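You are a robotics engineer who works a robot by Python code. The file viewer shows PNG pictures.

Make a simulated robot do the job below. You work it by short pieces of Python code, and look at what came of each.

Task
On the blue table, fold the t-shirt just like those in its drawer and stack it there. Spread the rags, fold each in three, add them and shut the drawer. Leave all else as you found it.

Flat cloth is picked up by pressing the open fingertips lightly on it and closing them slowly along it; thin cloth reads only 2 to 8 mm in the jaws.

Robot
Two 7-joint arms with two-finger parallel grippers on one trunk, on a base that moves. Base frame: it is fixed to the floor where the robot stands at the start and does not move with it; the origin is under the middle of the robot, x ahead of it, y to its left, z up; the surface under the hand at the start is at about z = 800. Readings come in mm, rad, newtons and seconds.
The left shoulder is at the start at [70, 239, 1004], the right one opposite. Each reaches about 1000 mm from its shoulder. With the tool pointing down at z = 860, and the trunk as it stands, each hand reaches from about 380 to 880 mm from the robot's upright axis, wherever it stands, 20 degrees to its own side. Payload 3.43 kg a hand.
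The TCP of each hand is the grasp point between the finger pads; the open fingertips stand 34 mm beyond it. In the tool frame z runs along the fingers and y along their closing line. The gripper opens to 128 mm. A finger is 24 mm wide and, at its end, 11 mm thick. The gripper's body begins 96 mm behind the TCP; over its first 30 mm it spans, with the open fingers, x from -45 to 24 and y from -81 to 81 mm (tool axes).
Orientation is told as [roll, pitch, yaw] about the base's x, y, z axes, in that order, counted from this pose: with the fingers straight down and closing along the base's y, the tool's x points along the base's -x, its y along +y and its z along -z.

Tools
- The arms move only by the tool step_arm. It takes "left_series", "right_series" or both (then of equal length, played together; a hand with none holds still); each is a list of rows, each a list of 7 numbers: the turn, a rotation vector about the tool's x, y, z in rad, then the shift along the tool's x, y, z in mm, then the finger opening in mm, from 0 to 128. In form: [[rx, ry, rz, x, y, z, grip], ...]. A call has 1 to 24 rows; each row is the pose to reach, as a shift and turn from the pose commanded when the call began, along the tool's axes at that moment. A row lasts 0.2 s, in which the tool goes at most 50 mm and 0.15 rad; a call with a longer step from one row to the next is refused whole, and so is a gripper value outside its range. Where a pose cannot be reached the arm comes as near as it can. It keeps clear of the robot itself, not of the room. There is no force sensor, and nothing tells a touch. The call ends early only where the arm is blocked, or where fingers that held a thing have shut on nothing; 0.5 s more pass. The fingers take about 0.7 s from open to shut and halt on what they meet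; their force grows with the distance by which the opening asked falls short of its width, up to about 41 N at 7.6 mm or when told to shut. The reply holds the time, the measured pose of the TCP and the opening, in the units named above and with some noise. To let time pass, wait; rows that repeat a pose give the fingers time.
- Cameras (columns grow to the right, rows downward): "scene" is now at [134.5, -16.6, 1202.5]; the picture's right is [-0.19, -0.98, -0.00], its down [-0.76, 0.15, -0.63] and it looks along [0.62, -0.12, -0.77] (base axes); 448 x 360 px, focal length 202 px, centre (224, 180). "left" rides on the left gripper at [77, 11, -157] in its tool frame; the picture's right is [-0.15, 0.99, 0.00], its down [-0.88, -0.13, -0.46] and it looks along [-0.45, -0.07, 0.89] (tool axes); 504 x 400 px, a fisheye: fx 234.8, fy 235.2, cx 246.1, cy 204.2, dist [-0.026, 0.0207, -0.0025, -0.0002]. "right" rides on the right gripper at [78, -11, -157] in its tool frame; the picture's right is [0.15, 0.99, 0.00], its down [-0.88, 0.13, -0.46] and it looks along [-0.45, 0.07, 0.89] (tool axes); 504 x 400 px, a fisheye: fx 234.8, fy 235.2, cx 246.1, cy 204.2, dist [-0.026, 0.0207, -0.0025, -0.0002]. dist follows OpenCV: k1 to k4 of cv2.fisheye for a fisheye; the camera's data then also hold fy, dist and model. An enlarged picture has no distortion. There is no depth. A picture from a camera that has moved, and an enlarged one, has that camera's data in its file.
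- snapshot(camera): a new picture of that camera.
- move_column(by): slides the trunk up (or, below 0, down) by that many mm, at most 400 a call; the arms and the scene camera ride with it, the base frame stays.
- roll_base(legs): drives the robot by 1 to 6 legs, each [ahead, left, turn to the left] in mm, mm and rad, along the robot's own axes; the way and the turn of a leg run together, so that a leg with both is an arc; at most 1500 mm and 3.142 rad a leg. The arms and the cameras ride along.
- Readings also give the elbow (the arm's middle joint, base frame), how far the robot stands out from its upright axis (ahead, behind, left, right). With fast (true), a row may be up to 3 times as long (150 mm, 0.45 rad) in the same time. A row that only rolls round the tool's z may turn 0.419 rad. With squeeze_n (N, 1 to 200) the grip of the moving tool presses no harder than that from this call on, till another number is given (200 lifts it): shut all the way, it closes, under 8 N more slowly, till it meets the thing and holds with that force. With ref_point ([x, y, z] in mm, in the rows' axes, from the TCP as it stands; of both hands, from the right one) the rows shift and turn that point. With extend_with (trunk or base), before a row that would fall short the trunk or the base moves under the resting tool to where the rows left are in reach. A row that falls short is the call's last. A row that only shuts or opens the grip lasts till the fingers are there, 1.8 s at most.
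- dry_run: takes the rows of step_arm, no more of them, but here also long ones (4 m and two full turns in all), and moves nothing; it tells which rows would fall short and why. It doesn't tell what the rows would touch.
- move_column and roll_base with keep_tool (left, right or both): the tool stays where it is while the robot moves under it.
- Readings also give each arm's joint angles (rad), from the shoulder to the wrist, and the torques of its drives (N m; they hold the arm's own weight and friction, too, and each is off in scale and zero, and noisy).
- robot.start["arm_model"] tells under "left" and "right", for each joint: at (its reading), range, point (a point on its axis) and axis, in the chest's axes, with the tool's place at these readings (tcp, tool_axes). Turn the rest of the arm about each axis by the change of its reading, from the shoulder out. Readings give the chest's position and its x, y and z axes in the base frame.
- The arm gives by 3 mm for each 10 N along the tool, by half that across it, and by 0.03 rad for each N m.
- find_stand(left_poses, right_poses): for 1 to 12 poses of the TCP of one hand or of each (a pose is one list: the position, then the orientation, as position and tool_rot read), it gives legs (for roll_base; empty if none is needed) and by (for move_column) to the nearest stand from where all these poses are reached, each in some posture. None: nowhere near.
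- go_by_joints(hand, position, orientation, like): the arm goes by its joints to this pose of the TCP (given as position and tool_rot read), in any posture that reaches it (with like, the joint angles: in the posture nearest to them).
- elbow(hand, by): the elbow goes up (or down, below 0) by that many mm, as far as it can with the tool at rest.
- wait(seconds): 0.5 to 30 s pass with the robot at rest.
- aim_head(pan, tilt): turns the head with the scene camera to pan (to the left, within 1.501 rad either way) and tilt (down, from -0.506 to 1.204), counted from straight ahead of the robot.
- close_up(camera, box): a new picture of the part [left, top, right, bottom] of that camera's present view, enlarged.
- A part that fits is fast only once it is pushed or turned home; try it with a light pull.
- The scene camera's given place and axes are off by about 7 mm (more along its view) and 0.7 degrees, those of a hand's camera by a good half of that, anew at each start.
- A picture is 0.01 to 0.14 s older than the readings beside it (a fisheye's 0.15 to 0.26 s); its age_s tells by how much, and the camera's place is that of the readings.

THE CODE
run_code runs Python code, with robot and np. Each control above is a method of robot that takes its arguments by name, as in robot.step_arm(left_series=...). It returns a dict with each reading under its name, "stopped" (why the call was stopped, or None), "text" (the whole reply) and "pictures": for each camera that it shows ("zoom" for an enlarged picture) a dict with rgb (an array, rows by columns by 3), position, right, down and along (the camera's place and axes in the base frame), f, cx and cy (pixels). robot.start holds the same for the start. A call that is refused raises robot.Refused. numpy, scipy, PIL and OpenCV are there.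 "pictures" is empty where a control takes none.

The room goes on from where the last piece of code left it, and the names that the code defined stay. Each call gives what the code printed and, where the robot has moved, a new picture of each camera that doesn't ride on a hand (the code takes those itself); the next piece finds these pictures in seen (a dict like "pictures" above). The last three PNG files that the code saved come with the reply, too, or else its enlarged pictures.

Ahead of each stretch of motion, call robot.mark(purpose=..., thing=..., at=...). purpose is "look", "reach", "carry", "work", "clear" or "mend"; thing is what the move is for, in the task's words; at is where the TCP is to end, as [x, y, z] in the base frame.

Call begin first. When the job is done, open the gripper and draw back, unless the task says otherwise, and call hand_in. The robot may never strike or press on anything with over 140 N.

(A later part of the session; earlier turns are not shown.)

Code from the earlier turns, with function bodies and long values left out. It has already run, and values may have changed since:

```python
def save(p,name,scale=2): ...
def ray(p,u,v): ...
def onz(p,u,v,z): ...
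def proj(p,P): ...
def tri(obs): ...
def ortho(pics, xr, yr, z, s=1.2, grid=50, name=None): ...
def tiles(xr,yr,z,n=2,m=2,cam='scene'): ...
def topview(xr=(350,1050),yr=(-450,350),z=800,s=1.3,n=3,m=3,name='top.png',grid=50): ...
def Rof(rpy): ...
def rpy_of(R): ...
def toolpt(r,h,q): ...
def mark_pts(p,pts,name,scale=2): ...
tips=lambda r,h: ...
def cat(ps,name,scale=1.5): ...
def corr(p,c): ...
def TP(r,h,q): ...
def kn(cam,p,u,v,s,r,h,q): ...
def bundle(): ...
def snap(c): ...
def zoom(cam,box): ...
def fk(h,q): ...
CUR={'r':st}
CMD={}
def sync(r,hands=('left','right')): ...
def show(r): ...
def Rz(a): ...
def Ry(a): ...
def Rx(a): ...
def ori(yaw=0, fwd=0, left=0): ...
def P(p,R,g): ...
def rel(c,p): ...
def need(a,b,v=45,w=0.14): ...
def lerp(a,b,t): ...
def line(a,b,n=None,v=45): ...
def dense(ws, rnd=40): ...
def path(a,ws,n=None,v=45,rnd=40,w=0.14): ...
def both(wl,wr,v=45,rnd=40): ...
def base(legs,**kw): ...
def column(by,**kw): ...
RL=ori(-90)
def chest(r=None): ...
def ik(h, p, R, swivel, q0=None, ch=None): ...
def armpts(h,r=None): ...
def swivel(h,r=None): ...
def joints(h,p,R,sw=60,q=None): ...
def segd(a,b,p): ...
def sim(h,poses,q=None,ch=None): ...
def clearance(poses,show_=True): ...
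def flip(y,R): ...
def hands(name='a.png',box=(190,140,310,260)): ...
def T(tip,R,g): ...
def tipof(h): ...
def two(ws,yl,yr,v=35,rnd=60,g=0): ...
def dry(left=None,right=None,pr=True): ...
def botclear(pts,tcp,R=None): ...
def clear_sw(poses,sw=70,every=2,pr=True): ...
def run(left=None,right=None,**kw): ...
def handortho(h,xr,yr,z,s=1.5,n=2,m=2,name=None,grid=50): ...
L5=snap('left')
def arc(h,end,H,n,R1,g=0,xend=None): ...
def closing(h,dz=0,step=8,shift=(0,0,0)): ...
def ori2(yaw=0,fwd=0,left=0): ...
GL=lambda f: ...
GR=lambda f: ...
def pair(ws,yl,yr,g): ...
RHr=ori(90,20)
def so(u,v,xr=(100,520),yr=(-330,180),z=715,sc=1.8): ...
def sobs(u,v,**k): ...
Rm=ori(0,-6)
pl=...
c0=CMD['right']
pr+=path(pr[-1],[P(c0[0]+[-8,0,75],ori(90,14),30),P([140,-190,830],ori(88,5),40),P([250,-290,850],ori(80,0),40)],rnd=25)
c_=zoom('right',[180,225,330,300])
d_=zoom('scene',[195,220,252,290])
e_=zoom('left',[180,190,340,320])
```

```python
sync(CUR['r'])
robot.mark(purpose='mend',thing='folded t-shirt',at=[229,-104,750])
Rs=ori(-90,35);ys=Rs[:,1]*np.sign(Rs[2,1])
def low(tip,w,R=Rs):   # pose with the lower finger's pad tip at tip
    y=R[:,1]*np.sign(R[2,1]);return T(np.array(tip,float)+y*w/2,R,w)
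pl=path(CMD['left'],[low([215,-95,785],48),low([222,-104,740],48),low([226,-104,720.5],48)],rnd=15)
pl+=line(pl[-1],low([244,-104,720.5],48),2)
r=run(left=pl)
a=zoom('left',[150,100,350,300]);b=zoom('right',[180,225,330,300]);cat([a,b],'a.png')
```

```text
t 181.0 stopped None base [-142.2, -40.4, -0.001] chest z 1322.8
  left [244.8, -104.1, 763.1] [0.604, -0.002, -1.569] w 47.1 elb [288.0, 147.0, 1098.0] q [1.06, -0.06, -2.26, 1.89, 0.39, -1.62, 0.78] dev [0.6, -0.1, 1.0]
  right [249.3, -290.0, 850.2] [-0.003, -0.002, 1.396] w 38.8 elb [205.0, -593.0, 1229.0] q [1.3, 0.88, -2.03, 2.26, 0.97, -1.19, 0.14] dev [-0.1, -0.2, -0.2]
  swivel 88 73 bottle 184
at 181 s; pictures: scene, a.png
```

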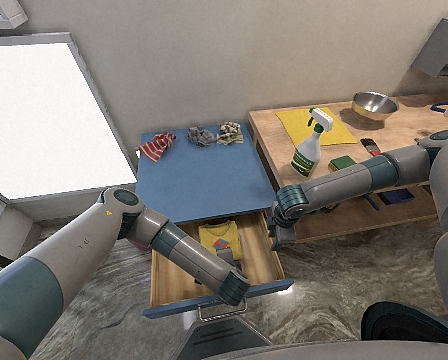

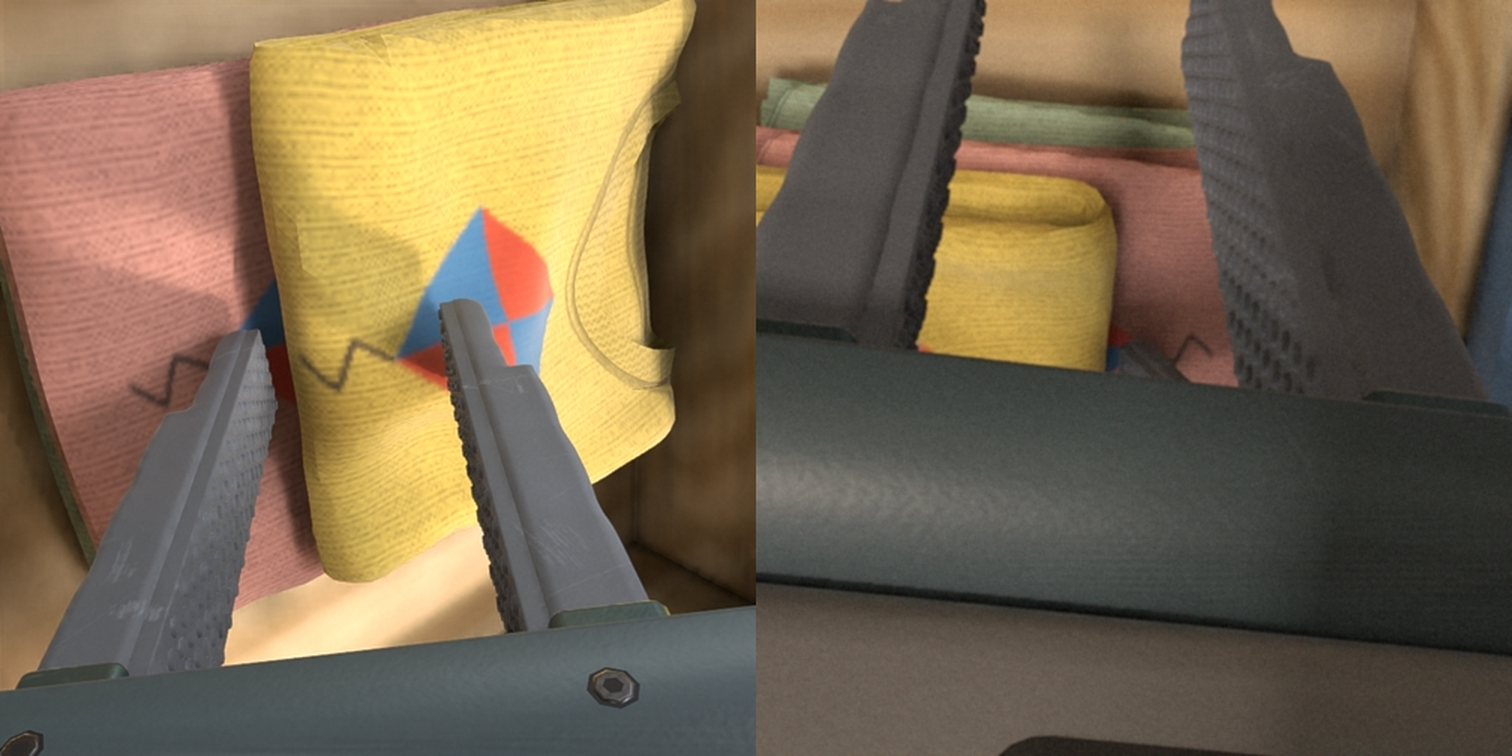

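```python
pl=line(CMD['left'],low([255,-104,720.5],48),2)
for w,dz in((39,.5),(30,1.5),(21,2.5),(12,4)): pl.append(low([255,-104,720.5+dz],w))
pl.append(P(pl[-1][0],Rs,0))
r=run(left=pl)
a=zoom('left',[150,100,350,300]);b=zoom('right',[180,225,330,300]);cat([a,b],'a.png')
```

```text
t 183.6 stopped None base [-142.2, -40.4, -0.001] chest z 1322.8
  left [241.4, -104.3, 757.0] [0.613, 0.003, -1.567] w 5.0 elb [283.0, 145.0, 1091.0] q [1.04, -0.07, -2.26, 1.87, 0.37, -1.64, 0.78] dev [1.0, -0.3, 1.2]
  right [249.5, -290.0, 850.2] [-0.003, -0.002, 1.396] w 38.8 elb [205.0, -593.0, 1229.0] q [1.3, 0.88, -2.03, 2.26, 0.97, -1.19, 0.14] dev [0.1, -0.2, -0.2]
  swivel 89 73 bottle 183
at 184 s; pictures: scene, a.png
```

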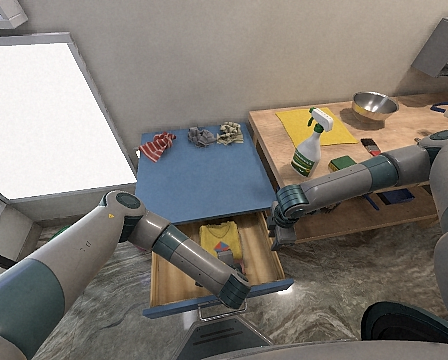

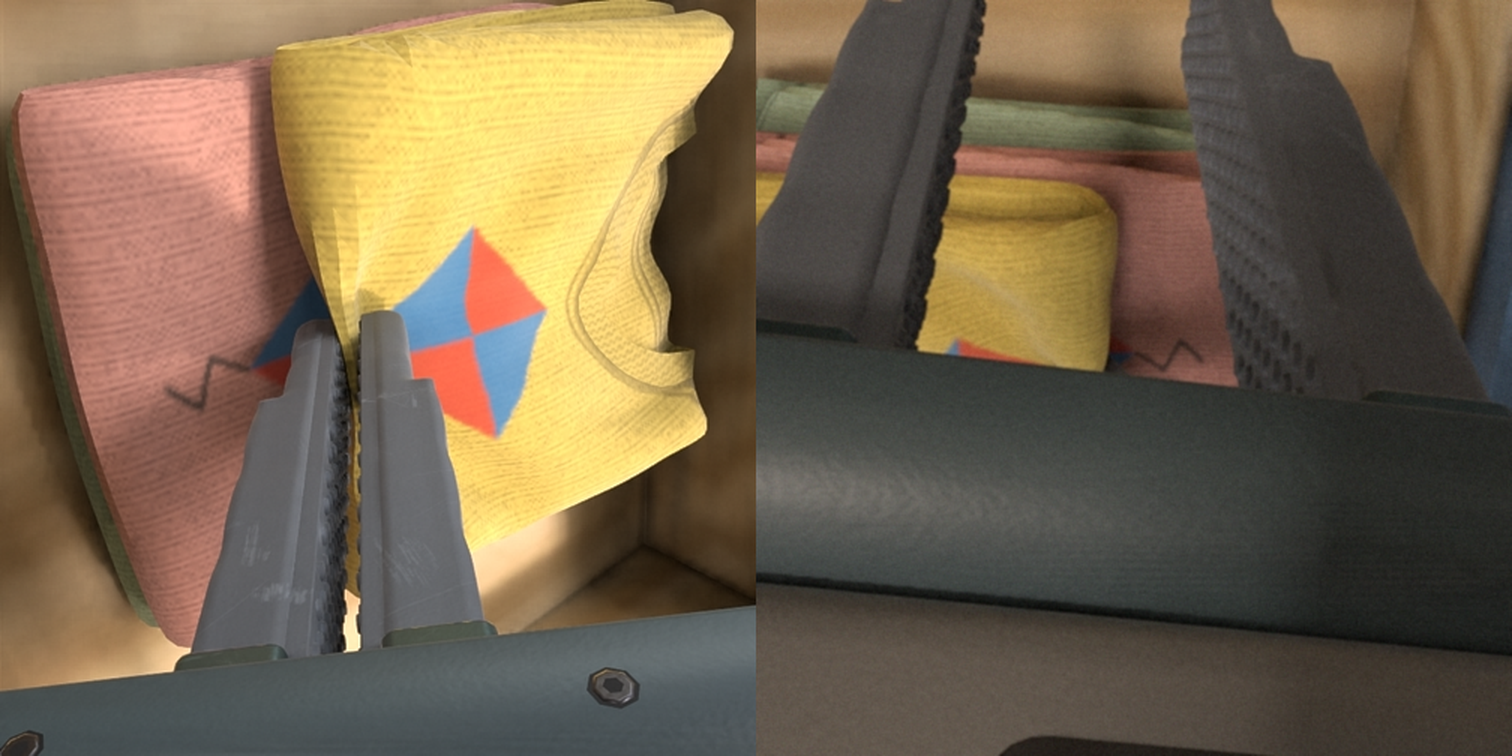

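```python
robot.mark(purpose='mend',thing='folded t-shirt',at=[168,-104,782])
pl=path(CMD['left'],[T([245,-104,740],ori(-90,30),0),T([205,-104,745],ori(-90,18),0),T([174,-104,748],ori(-90,10),0)],n=8,rnd=10)
r=run(left=pl)
a=zoom('left',[130,80,400,330]);b=zoom('right',[180,225,330,300]);cat([a,b],'a.png')
pics,raw=topview((100,520),(-330,180),720,s=1.8,n=2,m=2)
```

```text
t 186.9 stopped None base [-142.2, -40.4, -0.001] chest z 1323.2
  left [169.2, -103.4, 781.5] [0.169, -0.002, -1.567] w 4.7 elb [296.0, 176.0, 1107.0] q [1.08, 0.01, -2.1, 2.0, 0.74, -1.46, 0.65] dev [1.1, 0.6, 0.0]
  right [249.5, -290.0, 850.2] [-0.003, -0.002, 1.396] w 38.8 elb [205.0, -593.0, 1230.0] q [1.3, 0.88, -2.03, 2.25, 0.96, -1.19, 0.14] dev [0.1, -0.2, -0.2]
  swivel 94 73 bottle 183
at 187 s; pictures: scene, a.png, top.png
```

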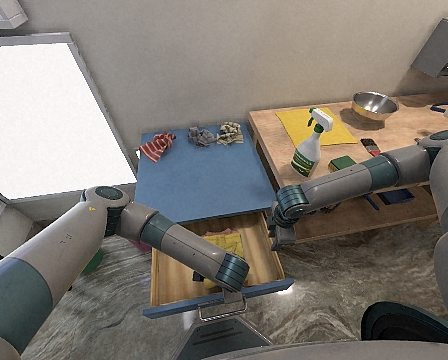

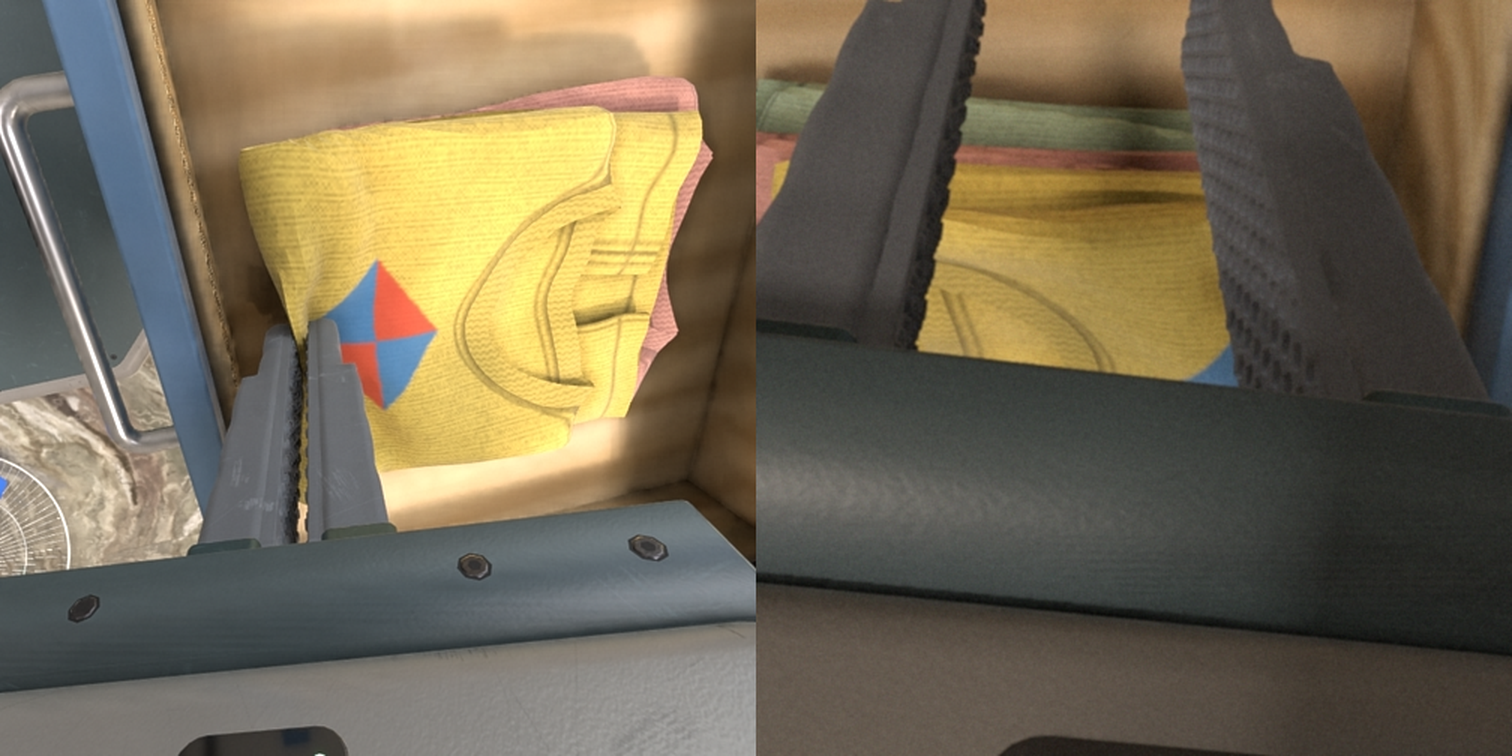

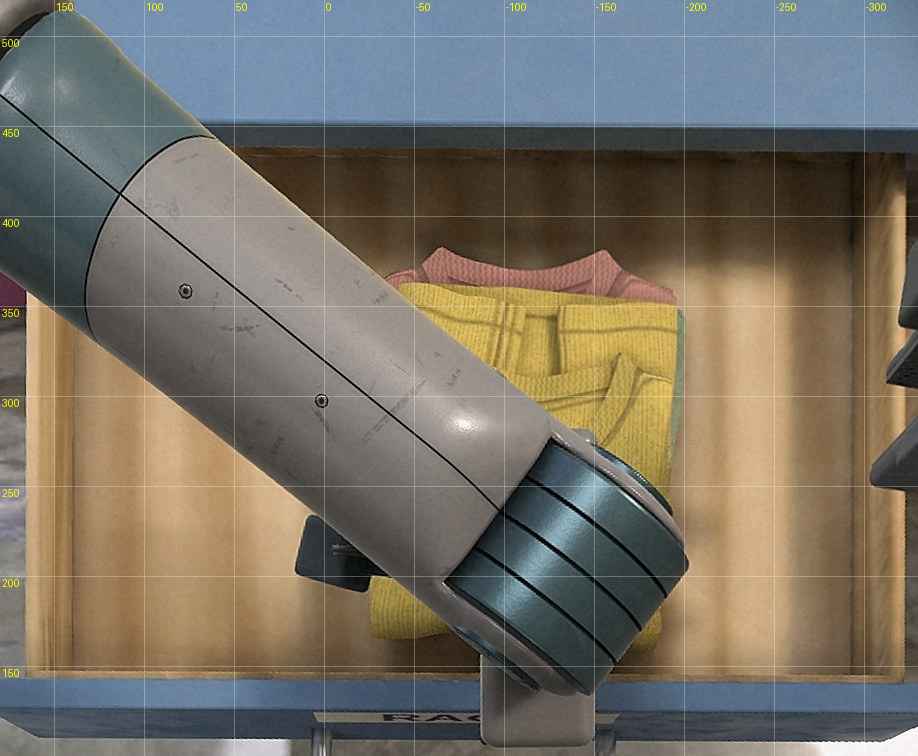

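```python
robot.mark(purpose='mend',thing='folded t-shirt',at=[285,-110,768])
pl=[T([177,-104,738],ori(-90,8),0),T([180,-104,733],ori(-90,6),0),T([182,-104,733],ori(-90,4),16),T([184,-104,735],ori(-90,2),30),T([184,-104,760],ori(-90,0),32)]
pl+=path(pl[-1],[T([195,-104,800],ori(-80,0),50),T([282,-112,790],ori(-4,0),100),T([283,-112,750],ori(-4,0),104)],rnd=25)
r=run(left=pl)
a=zoom('left',[100,40,400,330]);b=zoom('right',[180,225,330,300]);cat([a,b],'a.png')
ortho([snap('left')],(130,420),(-230,10),728,s=3,name='b.png');
```

```text
t 190.9 stopped None base [-142.2, -40.4, -0.001] chest z 1323.6
  left [283.8, -111.6, 783.3] [0.003, 0.003, -0.066] w 103.8 elb [275.0, 223.0, 1075.0] q [0.96, 0.13, -1.69, 1.69, 0.94, -1.47, 1.57] dev [0.8, 0.4, -0.7]
  right [249.4, -290.0, 850.3] [-0.003, -0.002, 1.396] w 38.8 elb [205.0, -593.0, 1230.0] q [1.3, 0.88, -2.03, 2.25, 0.96, -1.19, 0.14] dev [0.0, -0.2, -0.1]
  swivel 107 73 bottle 183
at 191 s; pictures: scene, a.png, b.png
```

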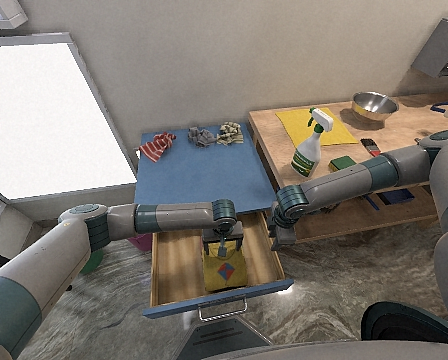

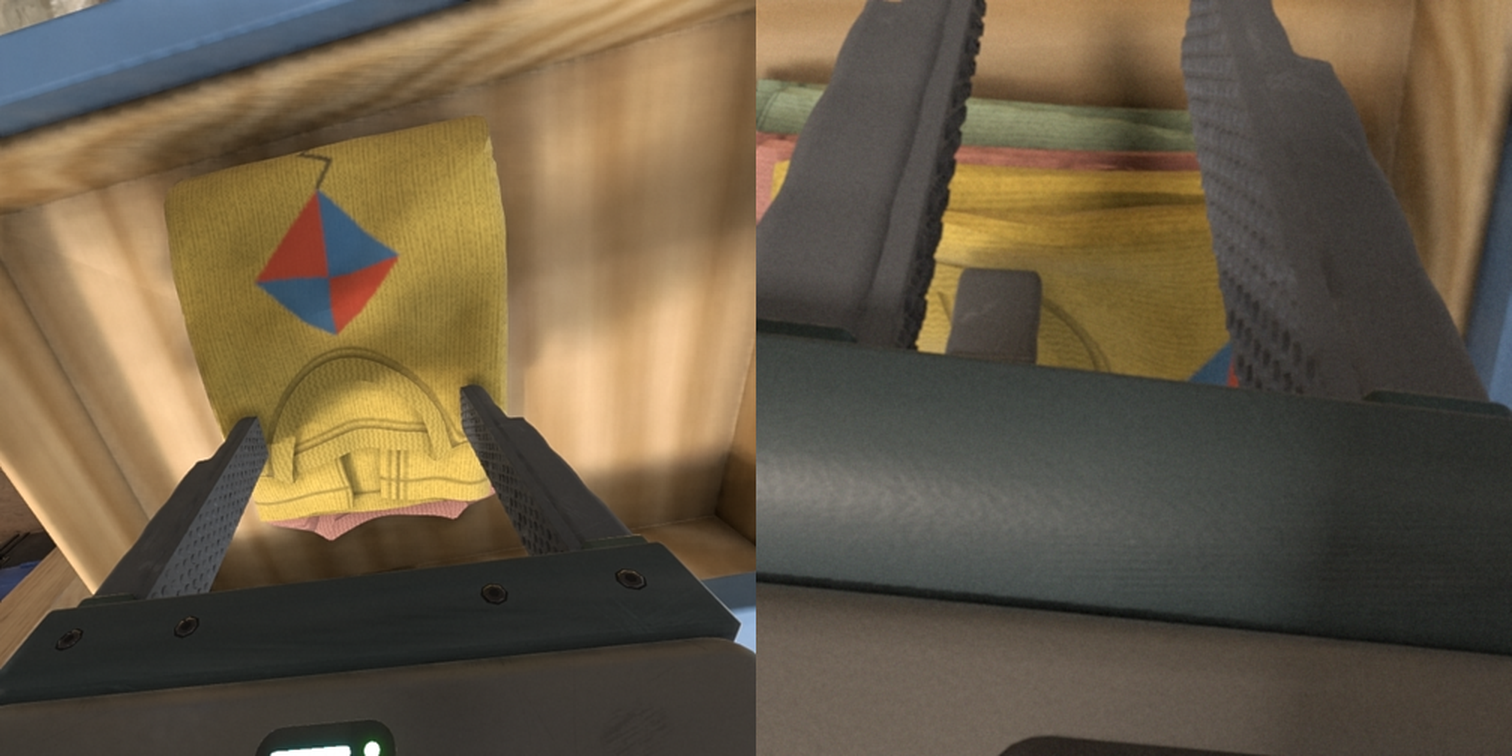

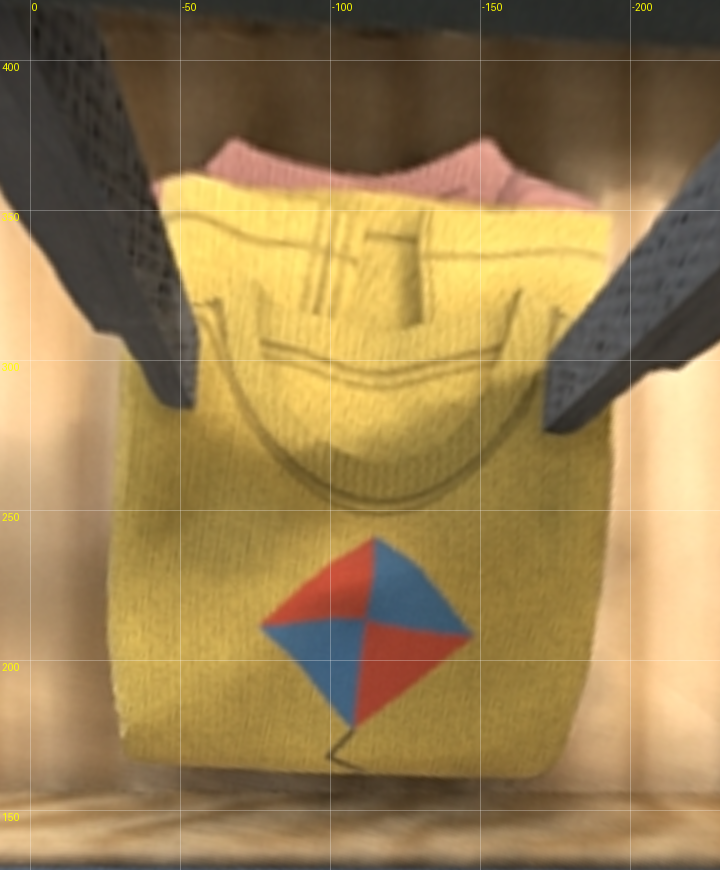

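```python
robot.mark(purpose='mend',thing='folded t-shirt',at=[342,-108,760])
Rm=ori(-4,0)
for z in(734,730,727,724,721):
    r=run(left=[T([290,-112,z],Rm,104)],quiet=True,check=False)
    d=np.array(r['left_position'])-CMD['left'][0];print(z,d.round(1),r['left_joint torques'])
    if d[2]>0.6: break
zc=z+max(0,d[2]-0.8)
r=run(left=line(CMD['left'],T([318,-110,zc-.5],ori(-3,0),104),4))
ortho([snap('left')],(130,420),(-230,10),728,s=3,name='b.png');
```

```text
734 [ 1.2  0.7 -0.3] [13.92, -4.5, 5.78, 4.95, -0.38, 0.0, 0.25]
730 [1.  1.  0.5] [13.45, -3.97, 4.89, 4.79, -0.37, -0.01, 0.18]
727 [0.7 0.4 1.6] [12.54, -3.86, 4.85, 3.97, -0.42, 0.25, 0.2]
t 194.1 stopped None base [-142.2, -40.4, -0.001] chest z 1323.5
  left [317.9, -109.4, 761.7] [-0.003, 0.005, -0.054] w 103.8 elb [273.0, 220.0, 1072.0] q [0.95, 0.13, -1.67, 1.57, 0.95, -1.41, 1.47] dev [-0.1, 0.6, 0.4]
  right [249.4, -290.0, 850.3] [-0.003, 0.0, 1.396] w 38.8 elb [205.0, -593.0, 1230.0] q [1.3, 0.88, -2.03, 2.25, 0.96, -1.19, 0.14] dev [0.0, -0.2, -0.1]
  swivel 106 73 bottle 184
at 194 s; pictures: scene, b.png
```

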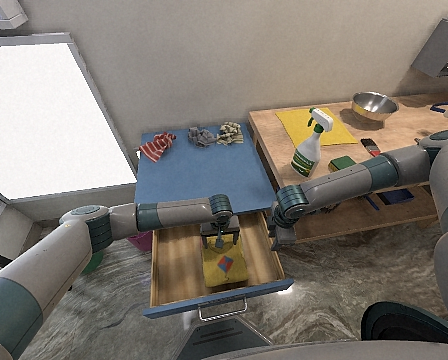

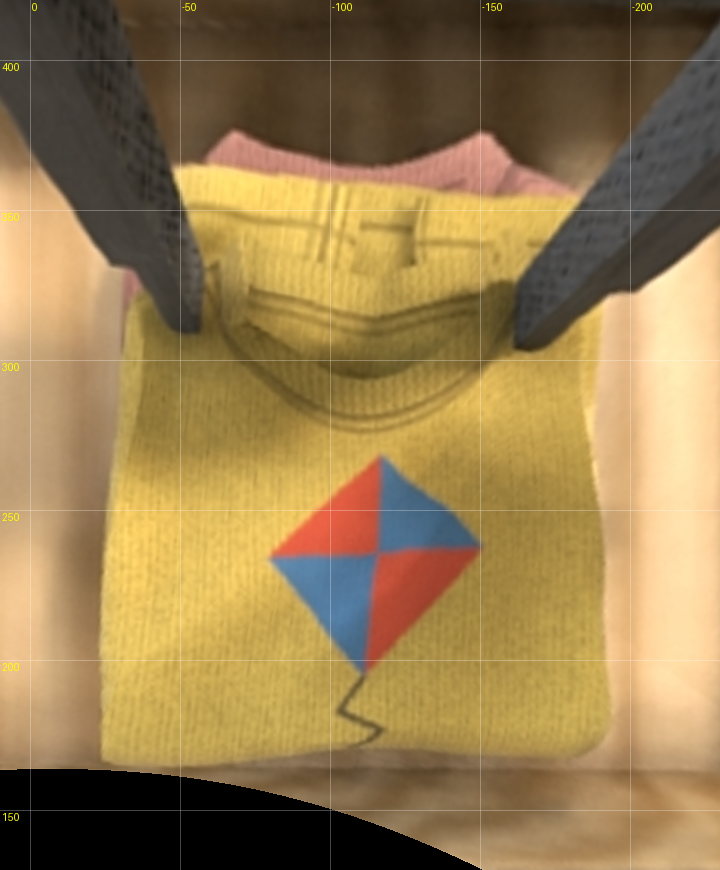

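```python
pl=line(CMD['left'],T([348,-108,725],ori(-2,0),104),4)
pl+=[T([348,-108,745],ori(-2,0),104)]+path(T([348,-108,745],ori(-2,0),104),[T([345,-100,840],ori(-10),90),T([370,70,880],ori(-45),40)],rnd=40)
r=run(left=pl)
a=zoom('left',[80,110,240,270]);b=zoom('right',[180,225,330,300]);cat([a,b],'a.png')
pics,raw=topview((100,520),(-330,180),730,s=1.8,n=2,m=2);save(zoom('scene',[195,222,252,290]),'b.png')
```

```text
t 199.3 stopped None base [-142.2, -40.4, -0.001] chest z 1323.2
  left [370.7, 71.0, 912.8] [0.002, -0.002, -0.785] w 39.7 elb [288.0, 397.0, 1203.0] q [1.25, 0.56, -1.65, 1.95, 1.22, -1.45, 0.64] dev [0.7, 1.0, -1.2]
  right [249.4, -289.6, 850.4] [-0.003, 0.0, 1.396] w 38.8 elb [205.0, -594.0, 1230.0] q [1.3, 0.89, -2.03, 2.26, 0.96, -1.19, 0.14] dev [0.0, 0.2, 0.0]
  swivel 92 73 bottle 184
at 199 s; pictures: scene, a.png, top.png, b.png
```

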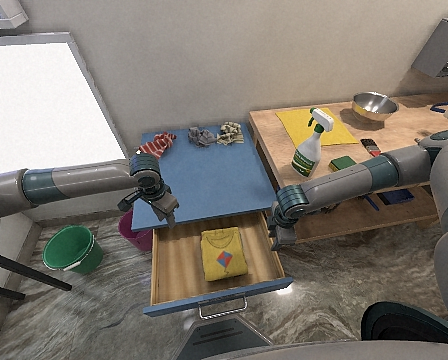

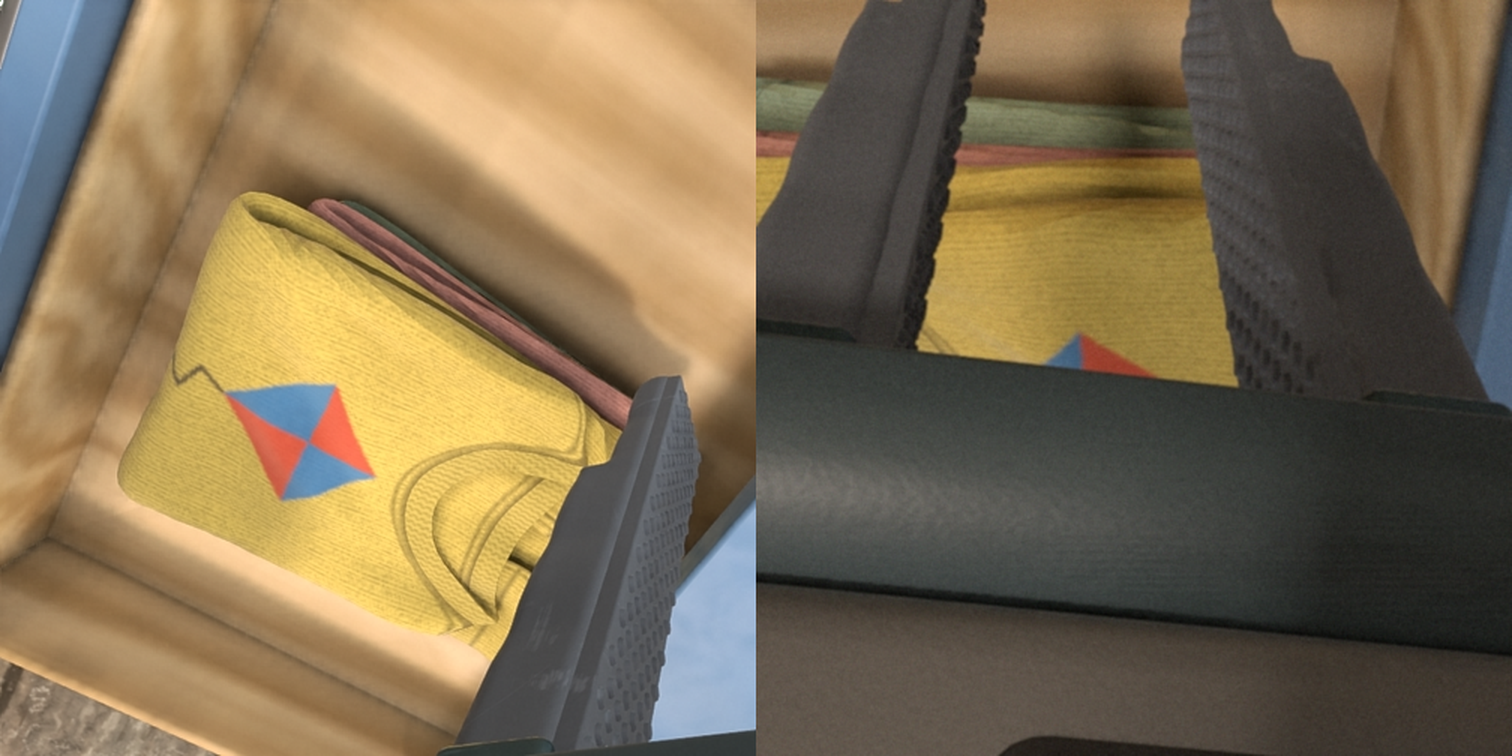

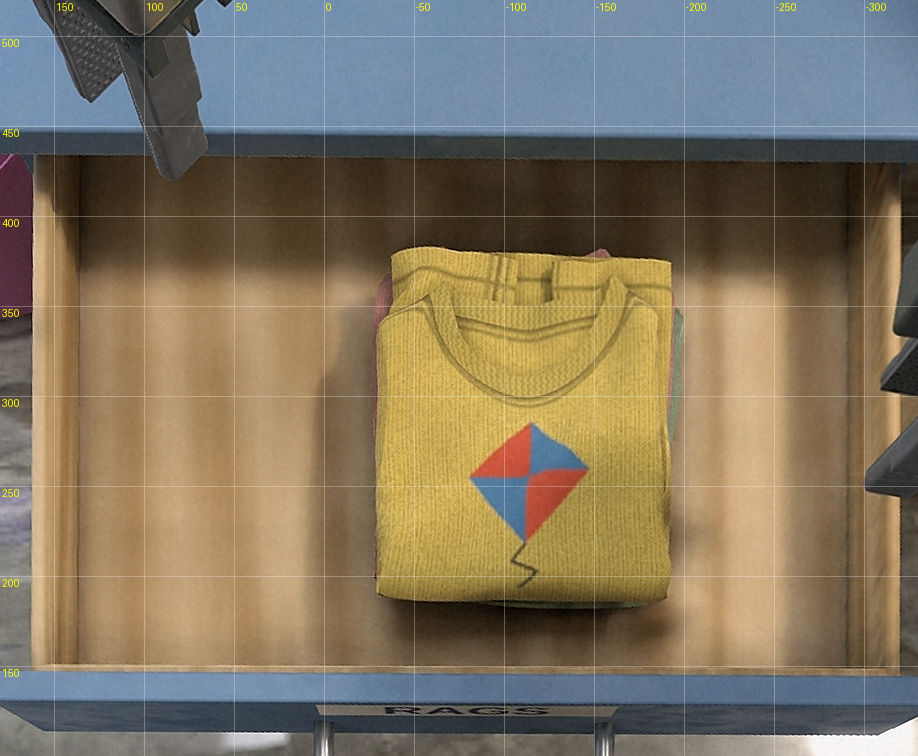

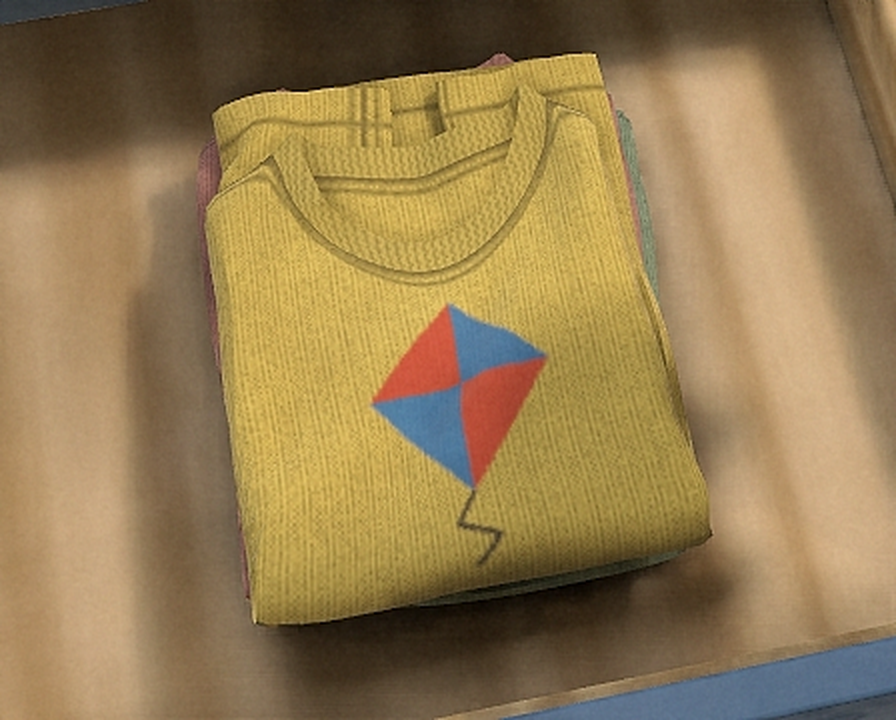

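```python
sync(CUR['r'])
robot.mark(purpose='reach',thing='rags',at=[620,-190,960])
pp=both([T([430,90,900],ori(-60),40)],[T([400,-215,930],ori(60),40)])
r=run(**pp)
def drive_clear(d):
    p=armpts('right');return min(botclear(p+np.array(d)*t,CMD['right'][0]+np.array(d)*t,CMD['right'][1]) for t in np.linspace(0,1,8))
c=drive_clear([217,20,0]);print('drive clearance',c);assert c>35
r=base([[217,20,0]])
pics,raw=topview((680,1080),(-400,270),815,s=1.6,n=2,m=4);cat([snap('left'),snap('right')],'a.png')
```

```text
t 201.3 stopped None base [-142.2, -40.4, -0.001] chest z 1323.0
  left [430.5, 90.8, 934.3] [-0.007, 0.005, -1.049] w 39.7 elb [295.0, 397.0, 1228.0] q [1.32, 0.56, -1.63, 1.79, 1.33, -1.43, 0.21] dev [0.5, 0.8, 0.3]
  right [400.9, -214.3, 963.7] [0.004, 0.002, 1.047] w 38.8 elb [281.0, -520.0, 1292.0] q [1.5, 0.66, -1.82, 1.95, 1.41, -1.32, 0.26] dev [0.9, 0.7, -0.3]
  swivel 90 80 bottle 141
drive clearance 69.81125376929032
t 203.7 stopped None base [70.8, -21.1, 0.003] chest z 1322.9
  left [646.6, 113.0, 933.6] [-0.007, 0.007, -1.045] w 39.7 elb [510.0, 419.0, 1228.0] q [1.32, 0.56, -1.63, 1.79, 1.33, -1.43, 0.21] dev [0.0, 0.0, 0.0]
  right [617.9, -192.2, 962.3] [0.005, 0.002, 1.051] w 38.8 elb [499.0, -498.0, 1291.0] q [1.5, 0.66, -1.82, 1.95, 1.41, -1.32, 0.26] dev [0.0, 0.0, 0.0]
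at 204 s; pictures: scene, top.png, a.png
```

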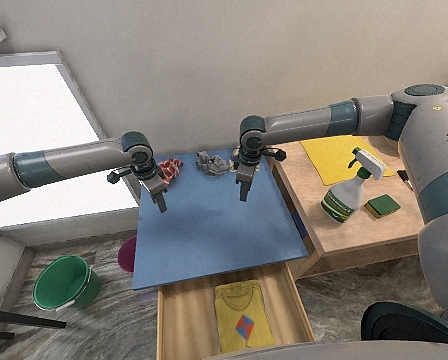

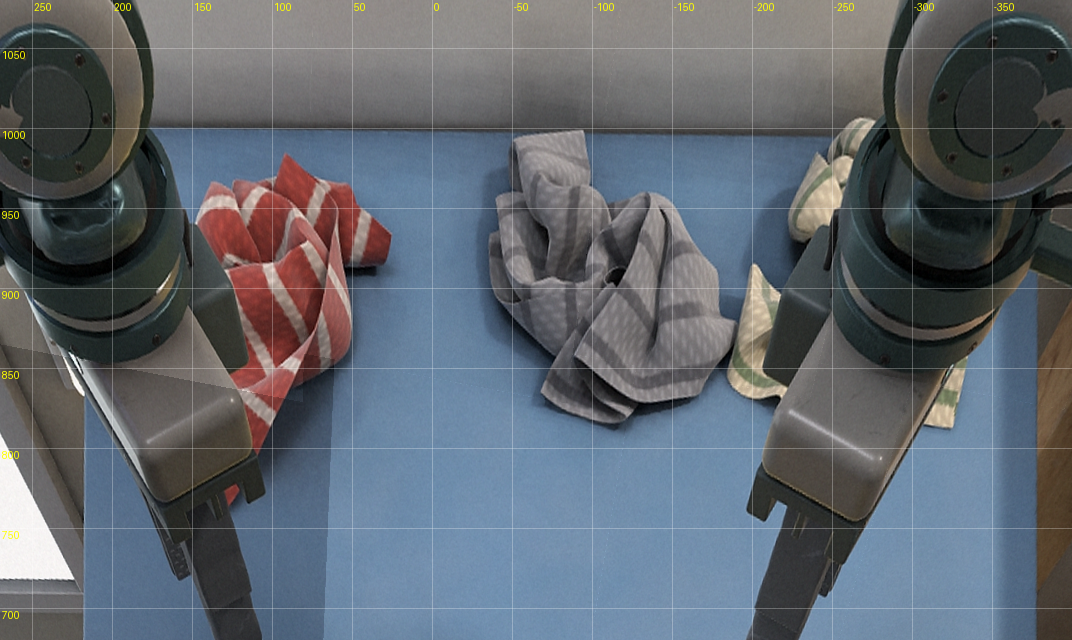

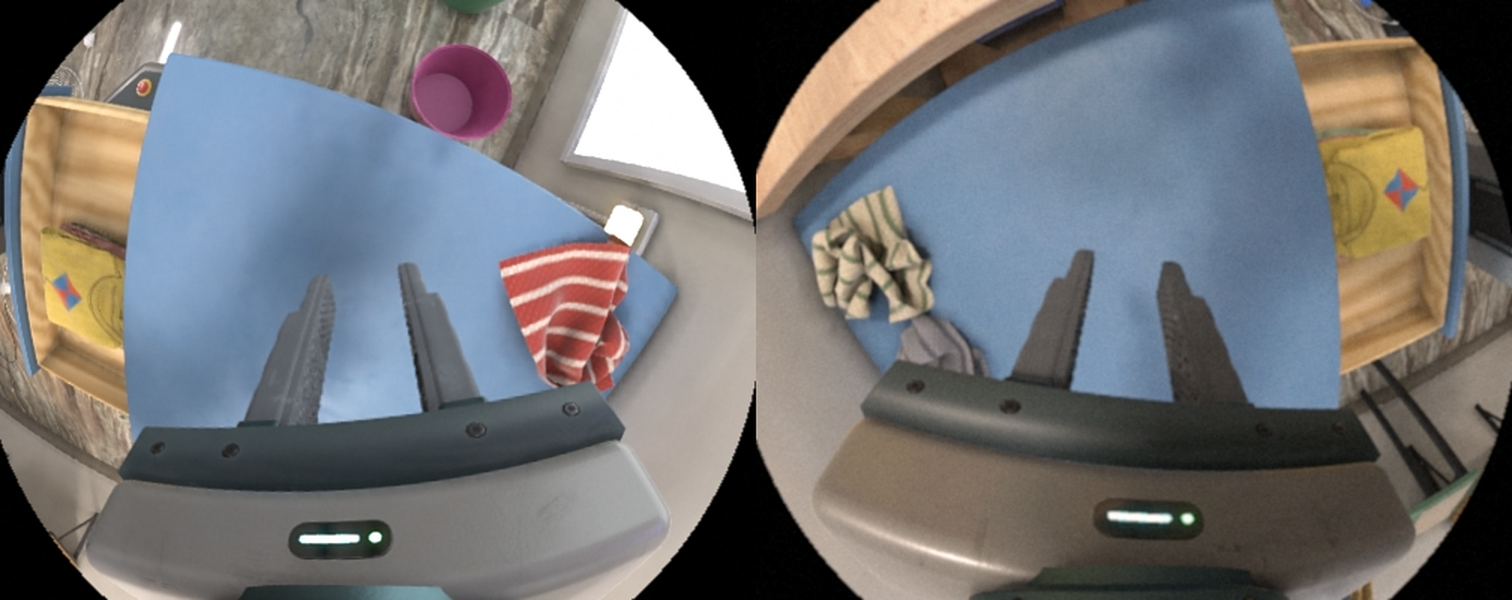

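```python
ZRed=zoom('left',[325,150,435,270]);ZGrn=zoom('right',[25,115,130,225]);ZGry=zoom('scene',[192,143,236,182])
save(ZRed,'a.png');save(ZGrn,'b.png');save(ZGry,'c.png')
```

```text
at 204 s; pictures: a.png, b.png, c.png
```

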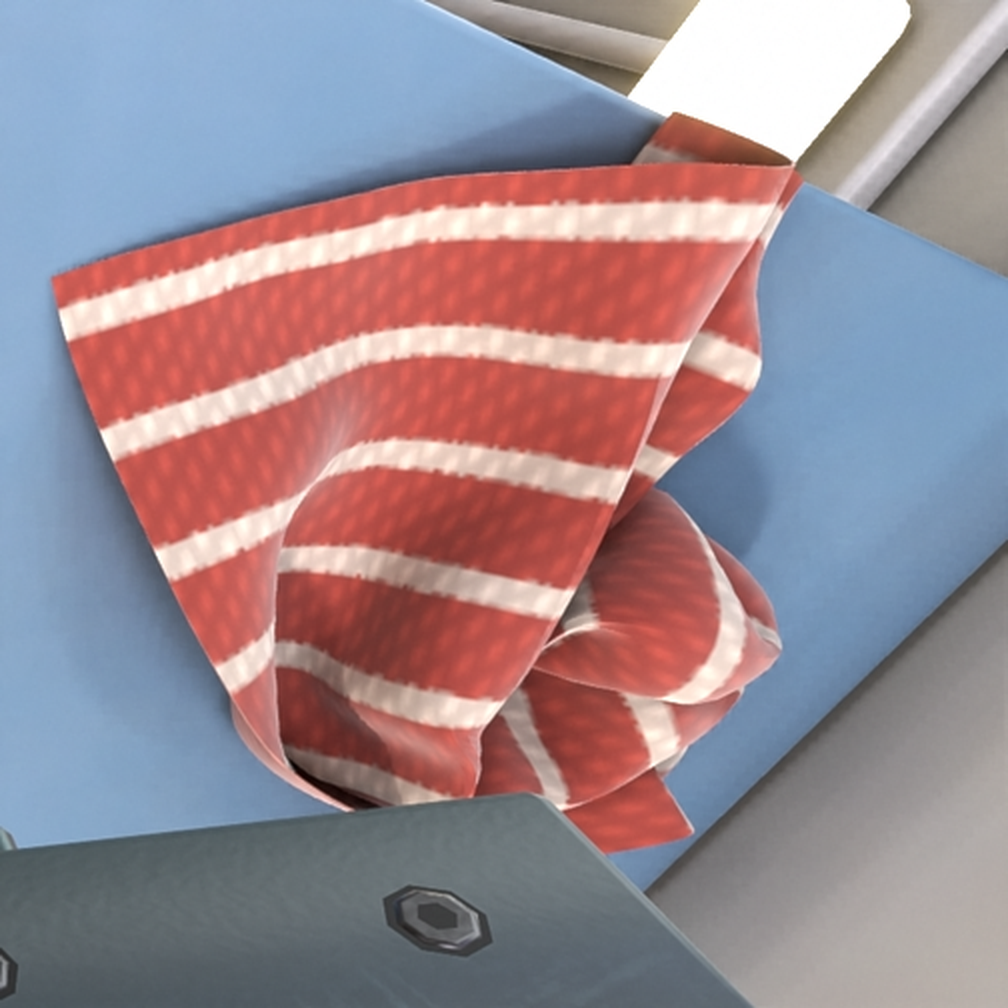

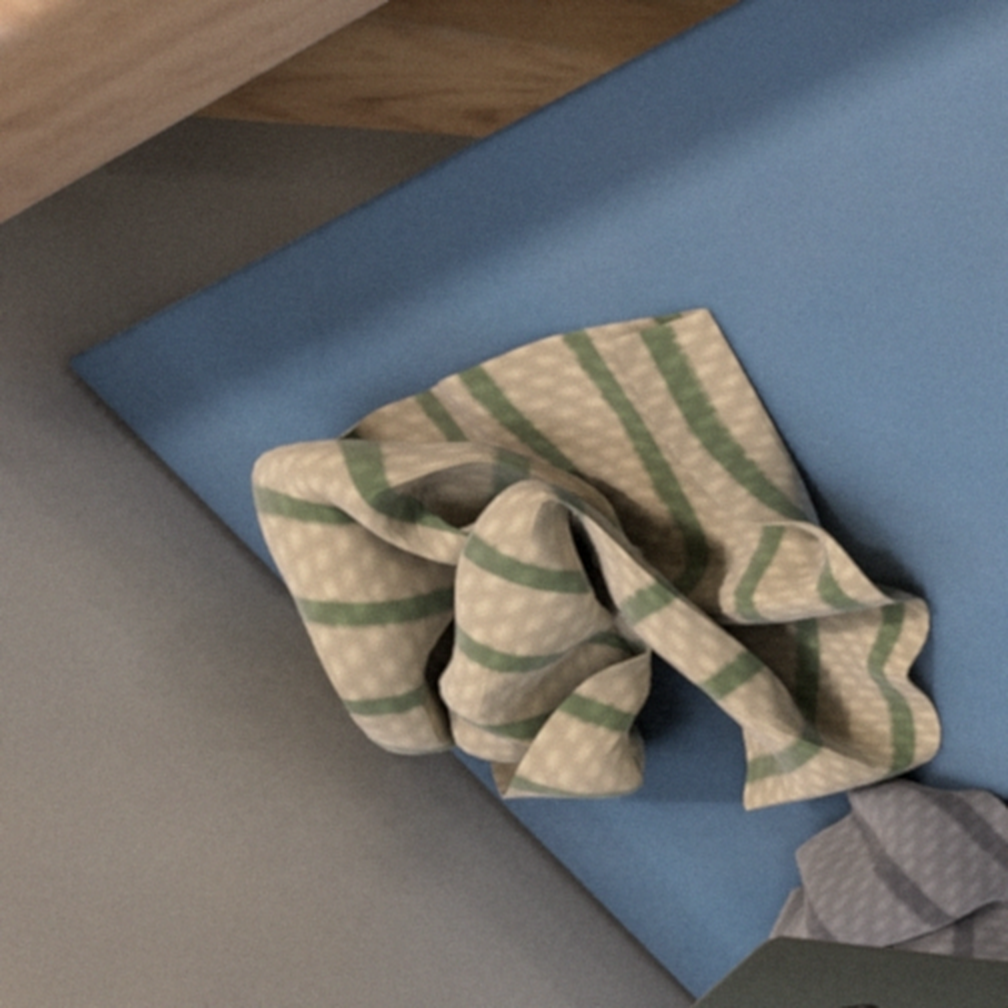

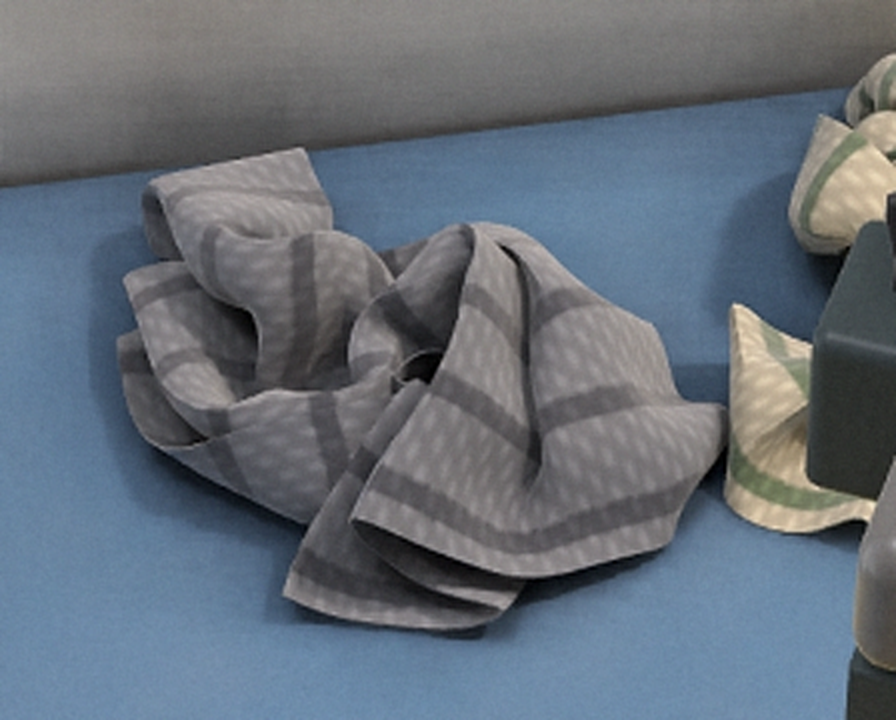

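```python
print(onz(ZRed,52/2,277/2,802).round(1),tri([(ZRed,52/2,277/2),(L5,628/1.5,244/1.5)]))
sync(CUR['r'])
robot.mark(purpose='reach',thing='red rag corner',at=[788,143,834])
def pinch_pose(corner,inward,w=32,over=12,z=800,h='left',yaw=None):
    d=np.array([inward[0],inward[1],0.]);d/=np.linalg.norm(d);c=np.array([corner[0],corner[1],z],float)+d*(over+w/2);return c,d
c,d=pinch_pose([761,142],[1,0.03],32,12)
pl=path(CMD['left'],[T(c+[0,0,60],RL,32),T(c+[0,0,14],RL,32)],rnd=30)+[T(c,RL,32)]
pr=path(CMD['right'],[T([520,-230,960],ori(75),50)],n=len(pl))
r=run(left=pl,right=pr)
a=zoom('left',[170,120,330,280])
r=run(left=closing('left',-0.5,8,d*10));b=zoom('left',[170,120,330,280]);cat([a,b],'a.png')
```

```text
[761.4 141.1 802. ] (array([764.2, 140.9, 797.2]), [0.8, 0.8])
t 205.8 stopped None base [70.7, -21.1, 0.003] chest z 1323.9
  left [789.0, 142.3, 836.0] [0.003, -0.004, -1.571] w 32.5 elb [531.0, 338.0, 1187.0] q [1.24, 0.35, -1.66, 1.07, 1.38, -1.24, -0.82] dev [0.0, -0.5, 2.0]
  right [518.4, -230.6, 994.3] [-0.005, 0.0, 1.306] w 49.6 elb [455.0, -554.0, 1310.0] q [1.55, 0.83, -1.85, 2.3, 1.35, -1.36, 0.19] dev [-1.6, -0.6, 0.3]
  swivel 88 80 bottle 82
t 206.8 stopped None base [70.7, -21.2, 0.003] chest z 1323.9
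  left [798.2, 142.1, 836.0] [0.003, -0.004, -1.572] w 1.2 elb [533.0, 329.0, 1186.0] q [1.24, 0.33, -1.65, 1.01, 1.39, -1.24, -0.85] dev [-0.8, -1.0, 2.5]
  right [518.4, -230.6, 994.3] [-0.005, 0.002, 1.306] w 49.6 elb [456.0, -553.0, 1310.0] q [1.56, 0.83, -1.86, 2.3, 1.35, -1.36, 0.19] dev [-1.6, -0.6, 0.3]
  swivel 88 80 bottle 82
at 207 s; pictures: scene, a.png
```

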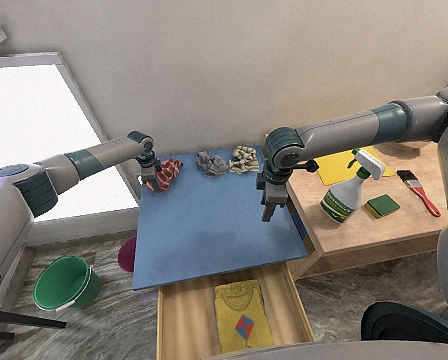

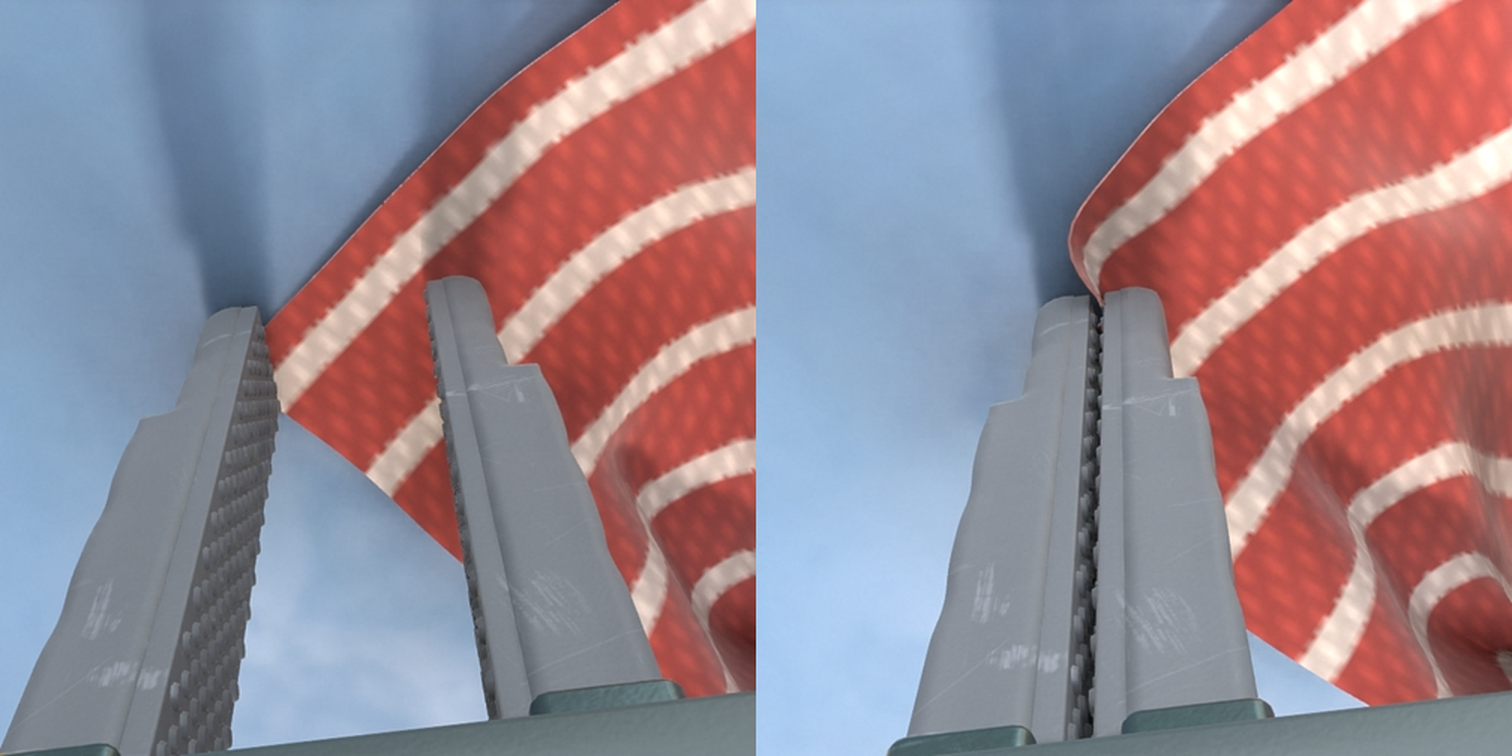

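```python
robot.mark(purpose='work',thing='red rag (spread)',at=[620,40,1214])
pl=path(CMD['left'],[T([790,135,900],RL,0),T([700,90,1080],RL,0),T([620,40,1180],RL,0)],v=40,rnd=60)
r=run(left=pl)
a=zoom('scene',[100,60,300,260]);save(a,'b.png');cat([snap('left'),snap('right')],'a.png')
```

```text
t 210.3 stopped None base [70.7, -21.2, 0.003] chest z 1322.8
  left [618.6, 39.5, 1214.5] [0.002, -0.002, -1.572] w 1.2 elb [538.0, 366.0, 1397.0] q [1.74, 0.42, -1.44, 1.84, 1.77, -1.71, -0.13] dev [-1.4, -0.5, 0.5]
  right [518.5, -230.6, 994.2] [-0.005, 0.002, 1.306] w 49.6 elb [456.0, -553.0, 1310.0] q [1.56, 0.83, -1.85, 2.3, 1.36, -1.36, 0.19] dev [-1.5, -0.6, 0.2]
  swivel 92 80 bottle 82
at 211 s; pictures: scene, b.png, a.png
```

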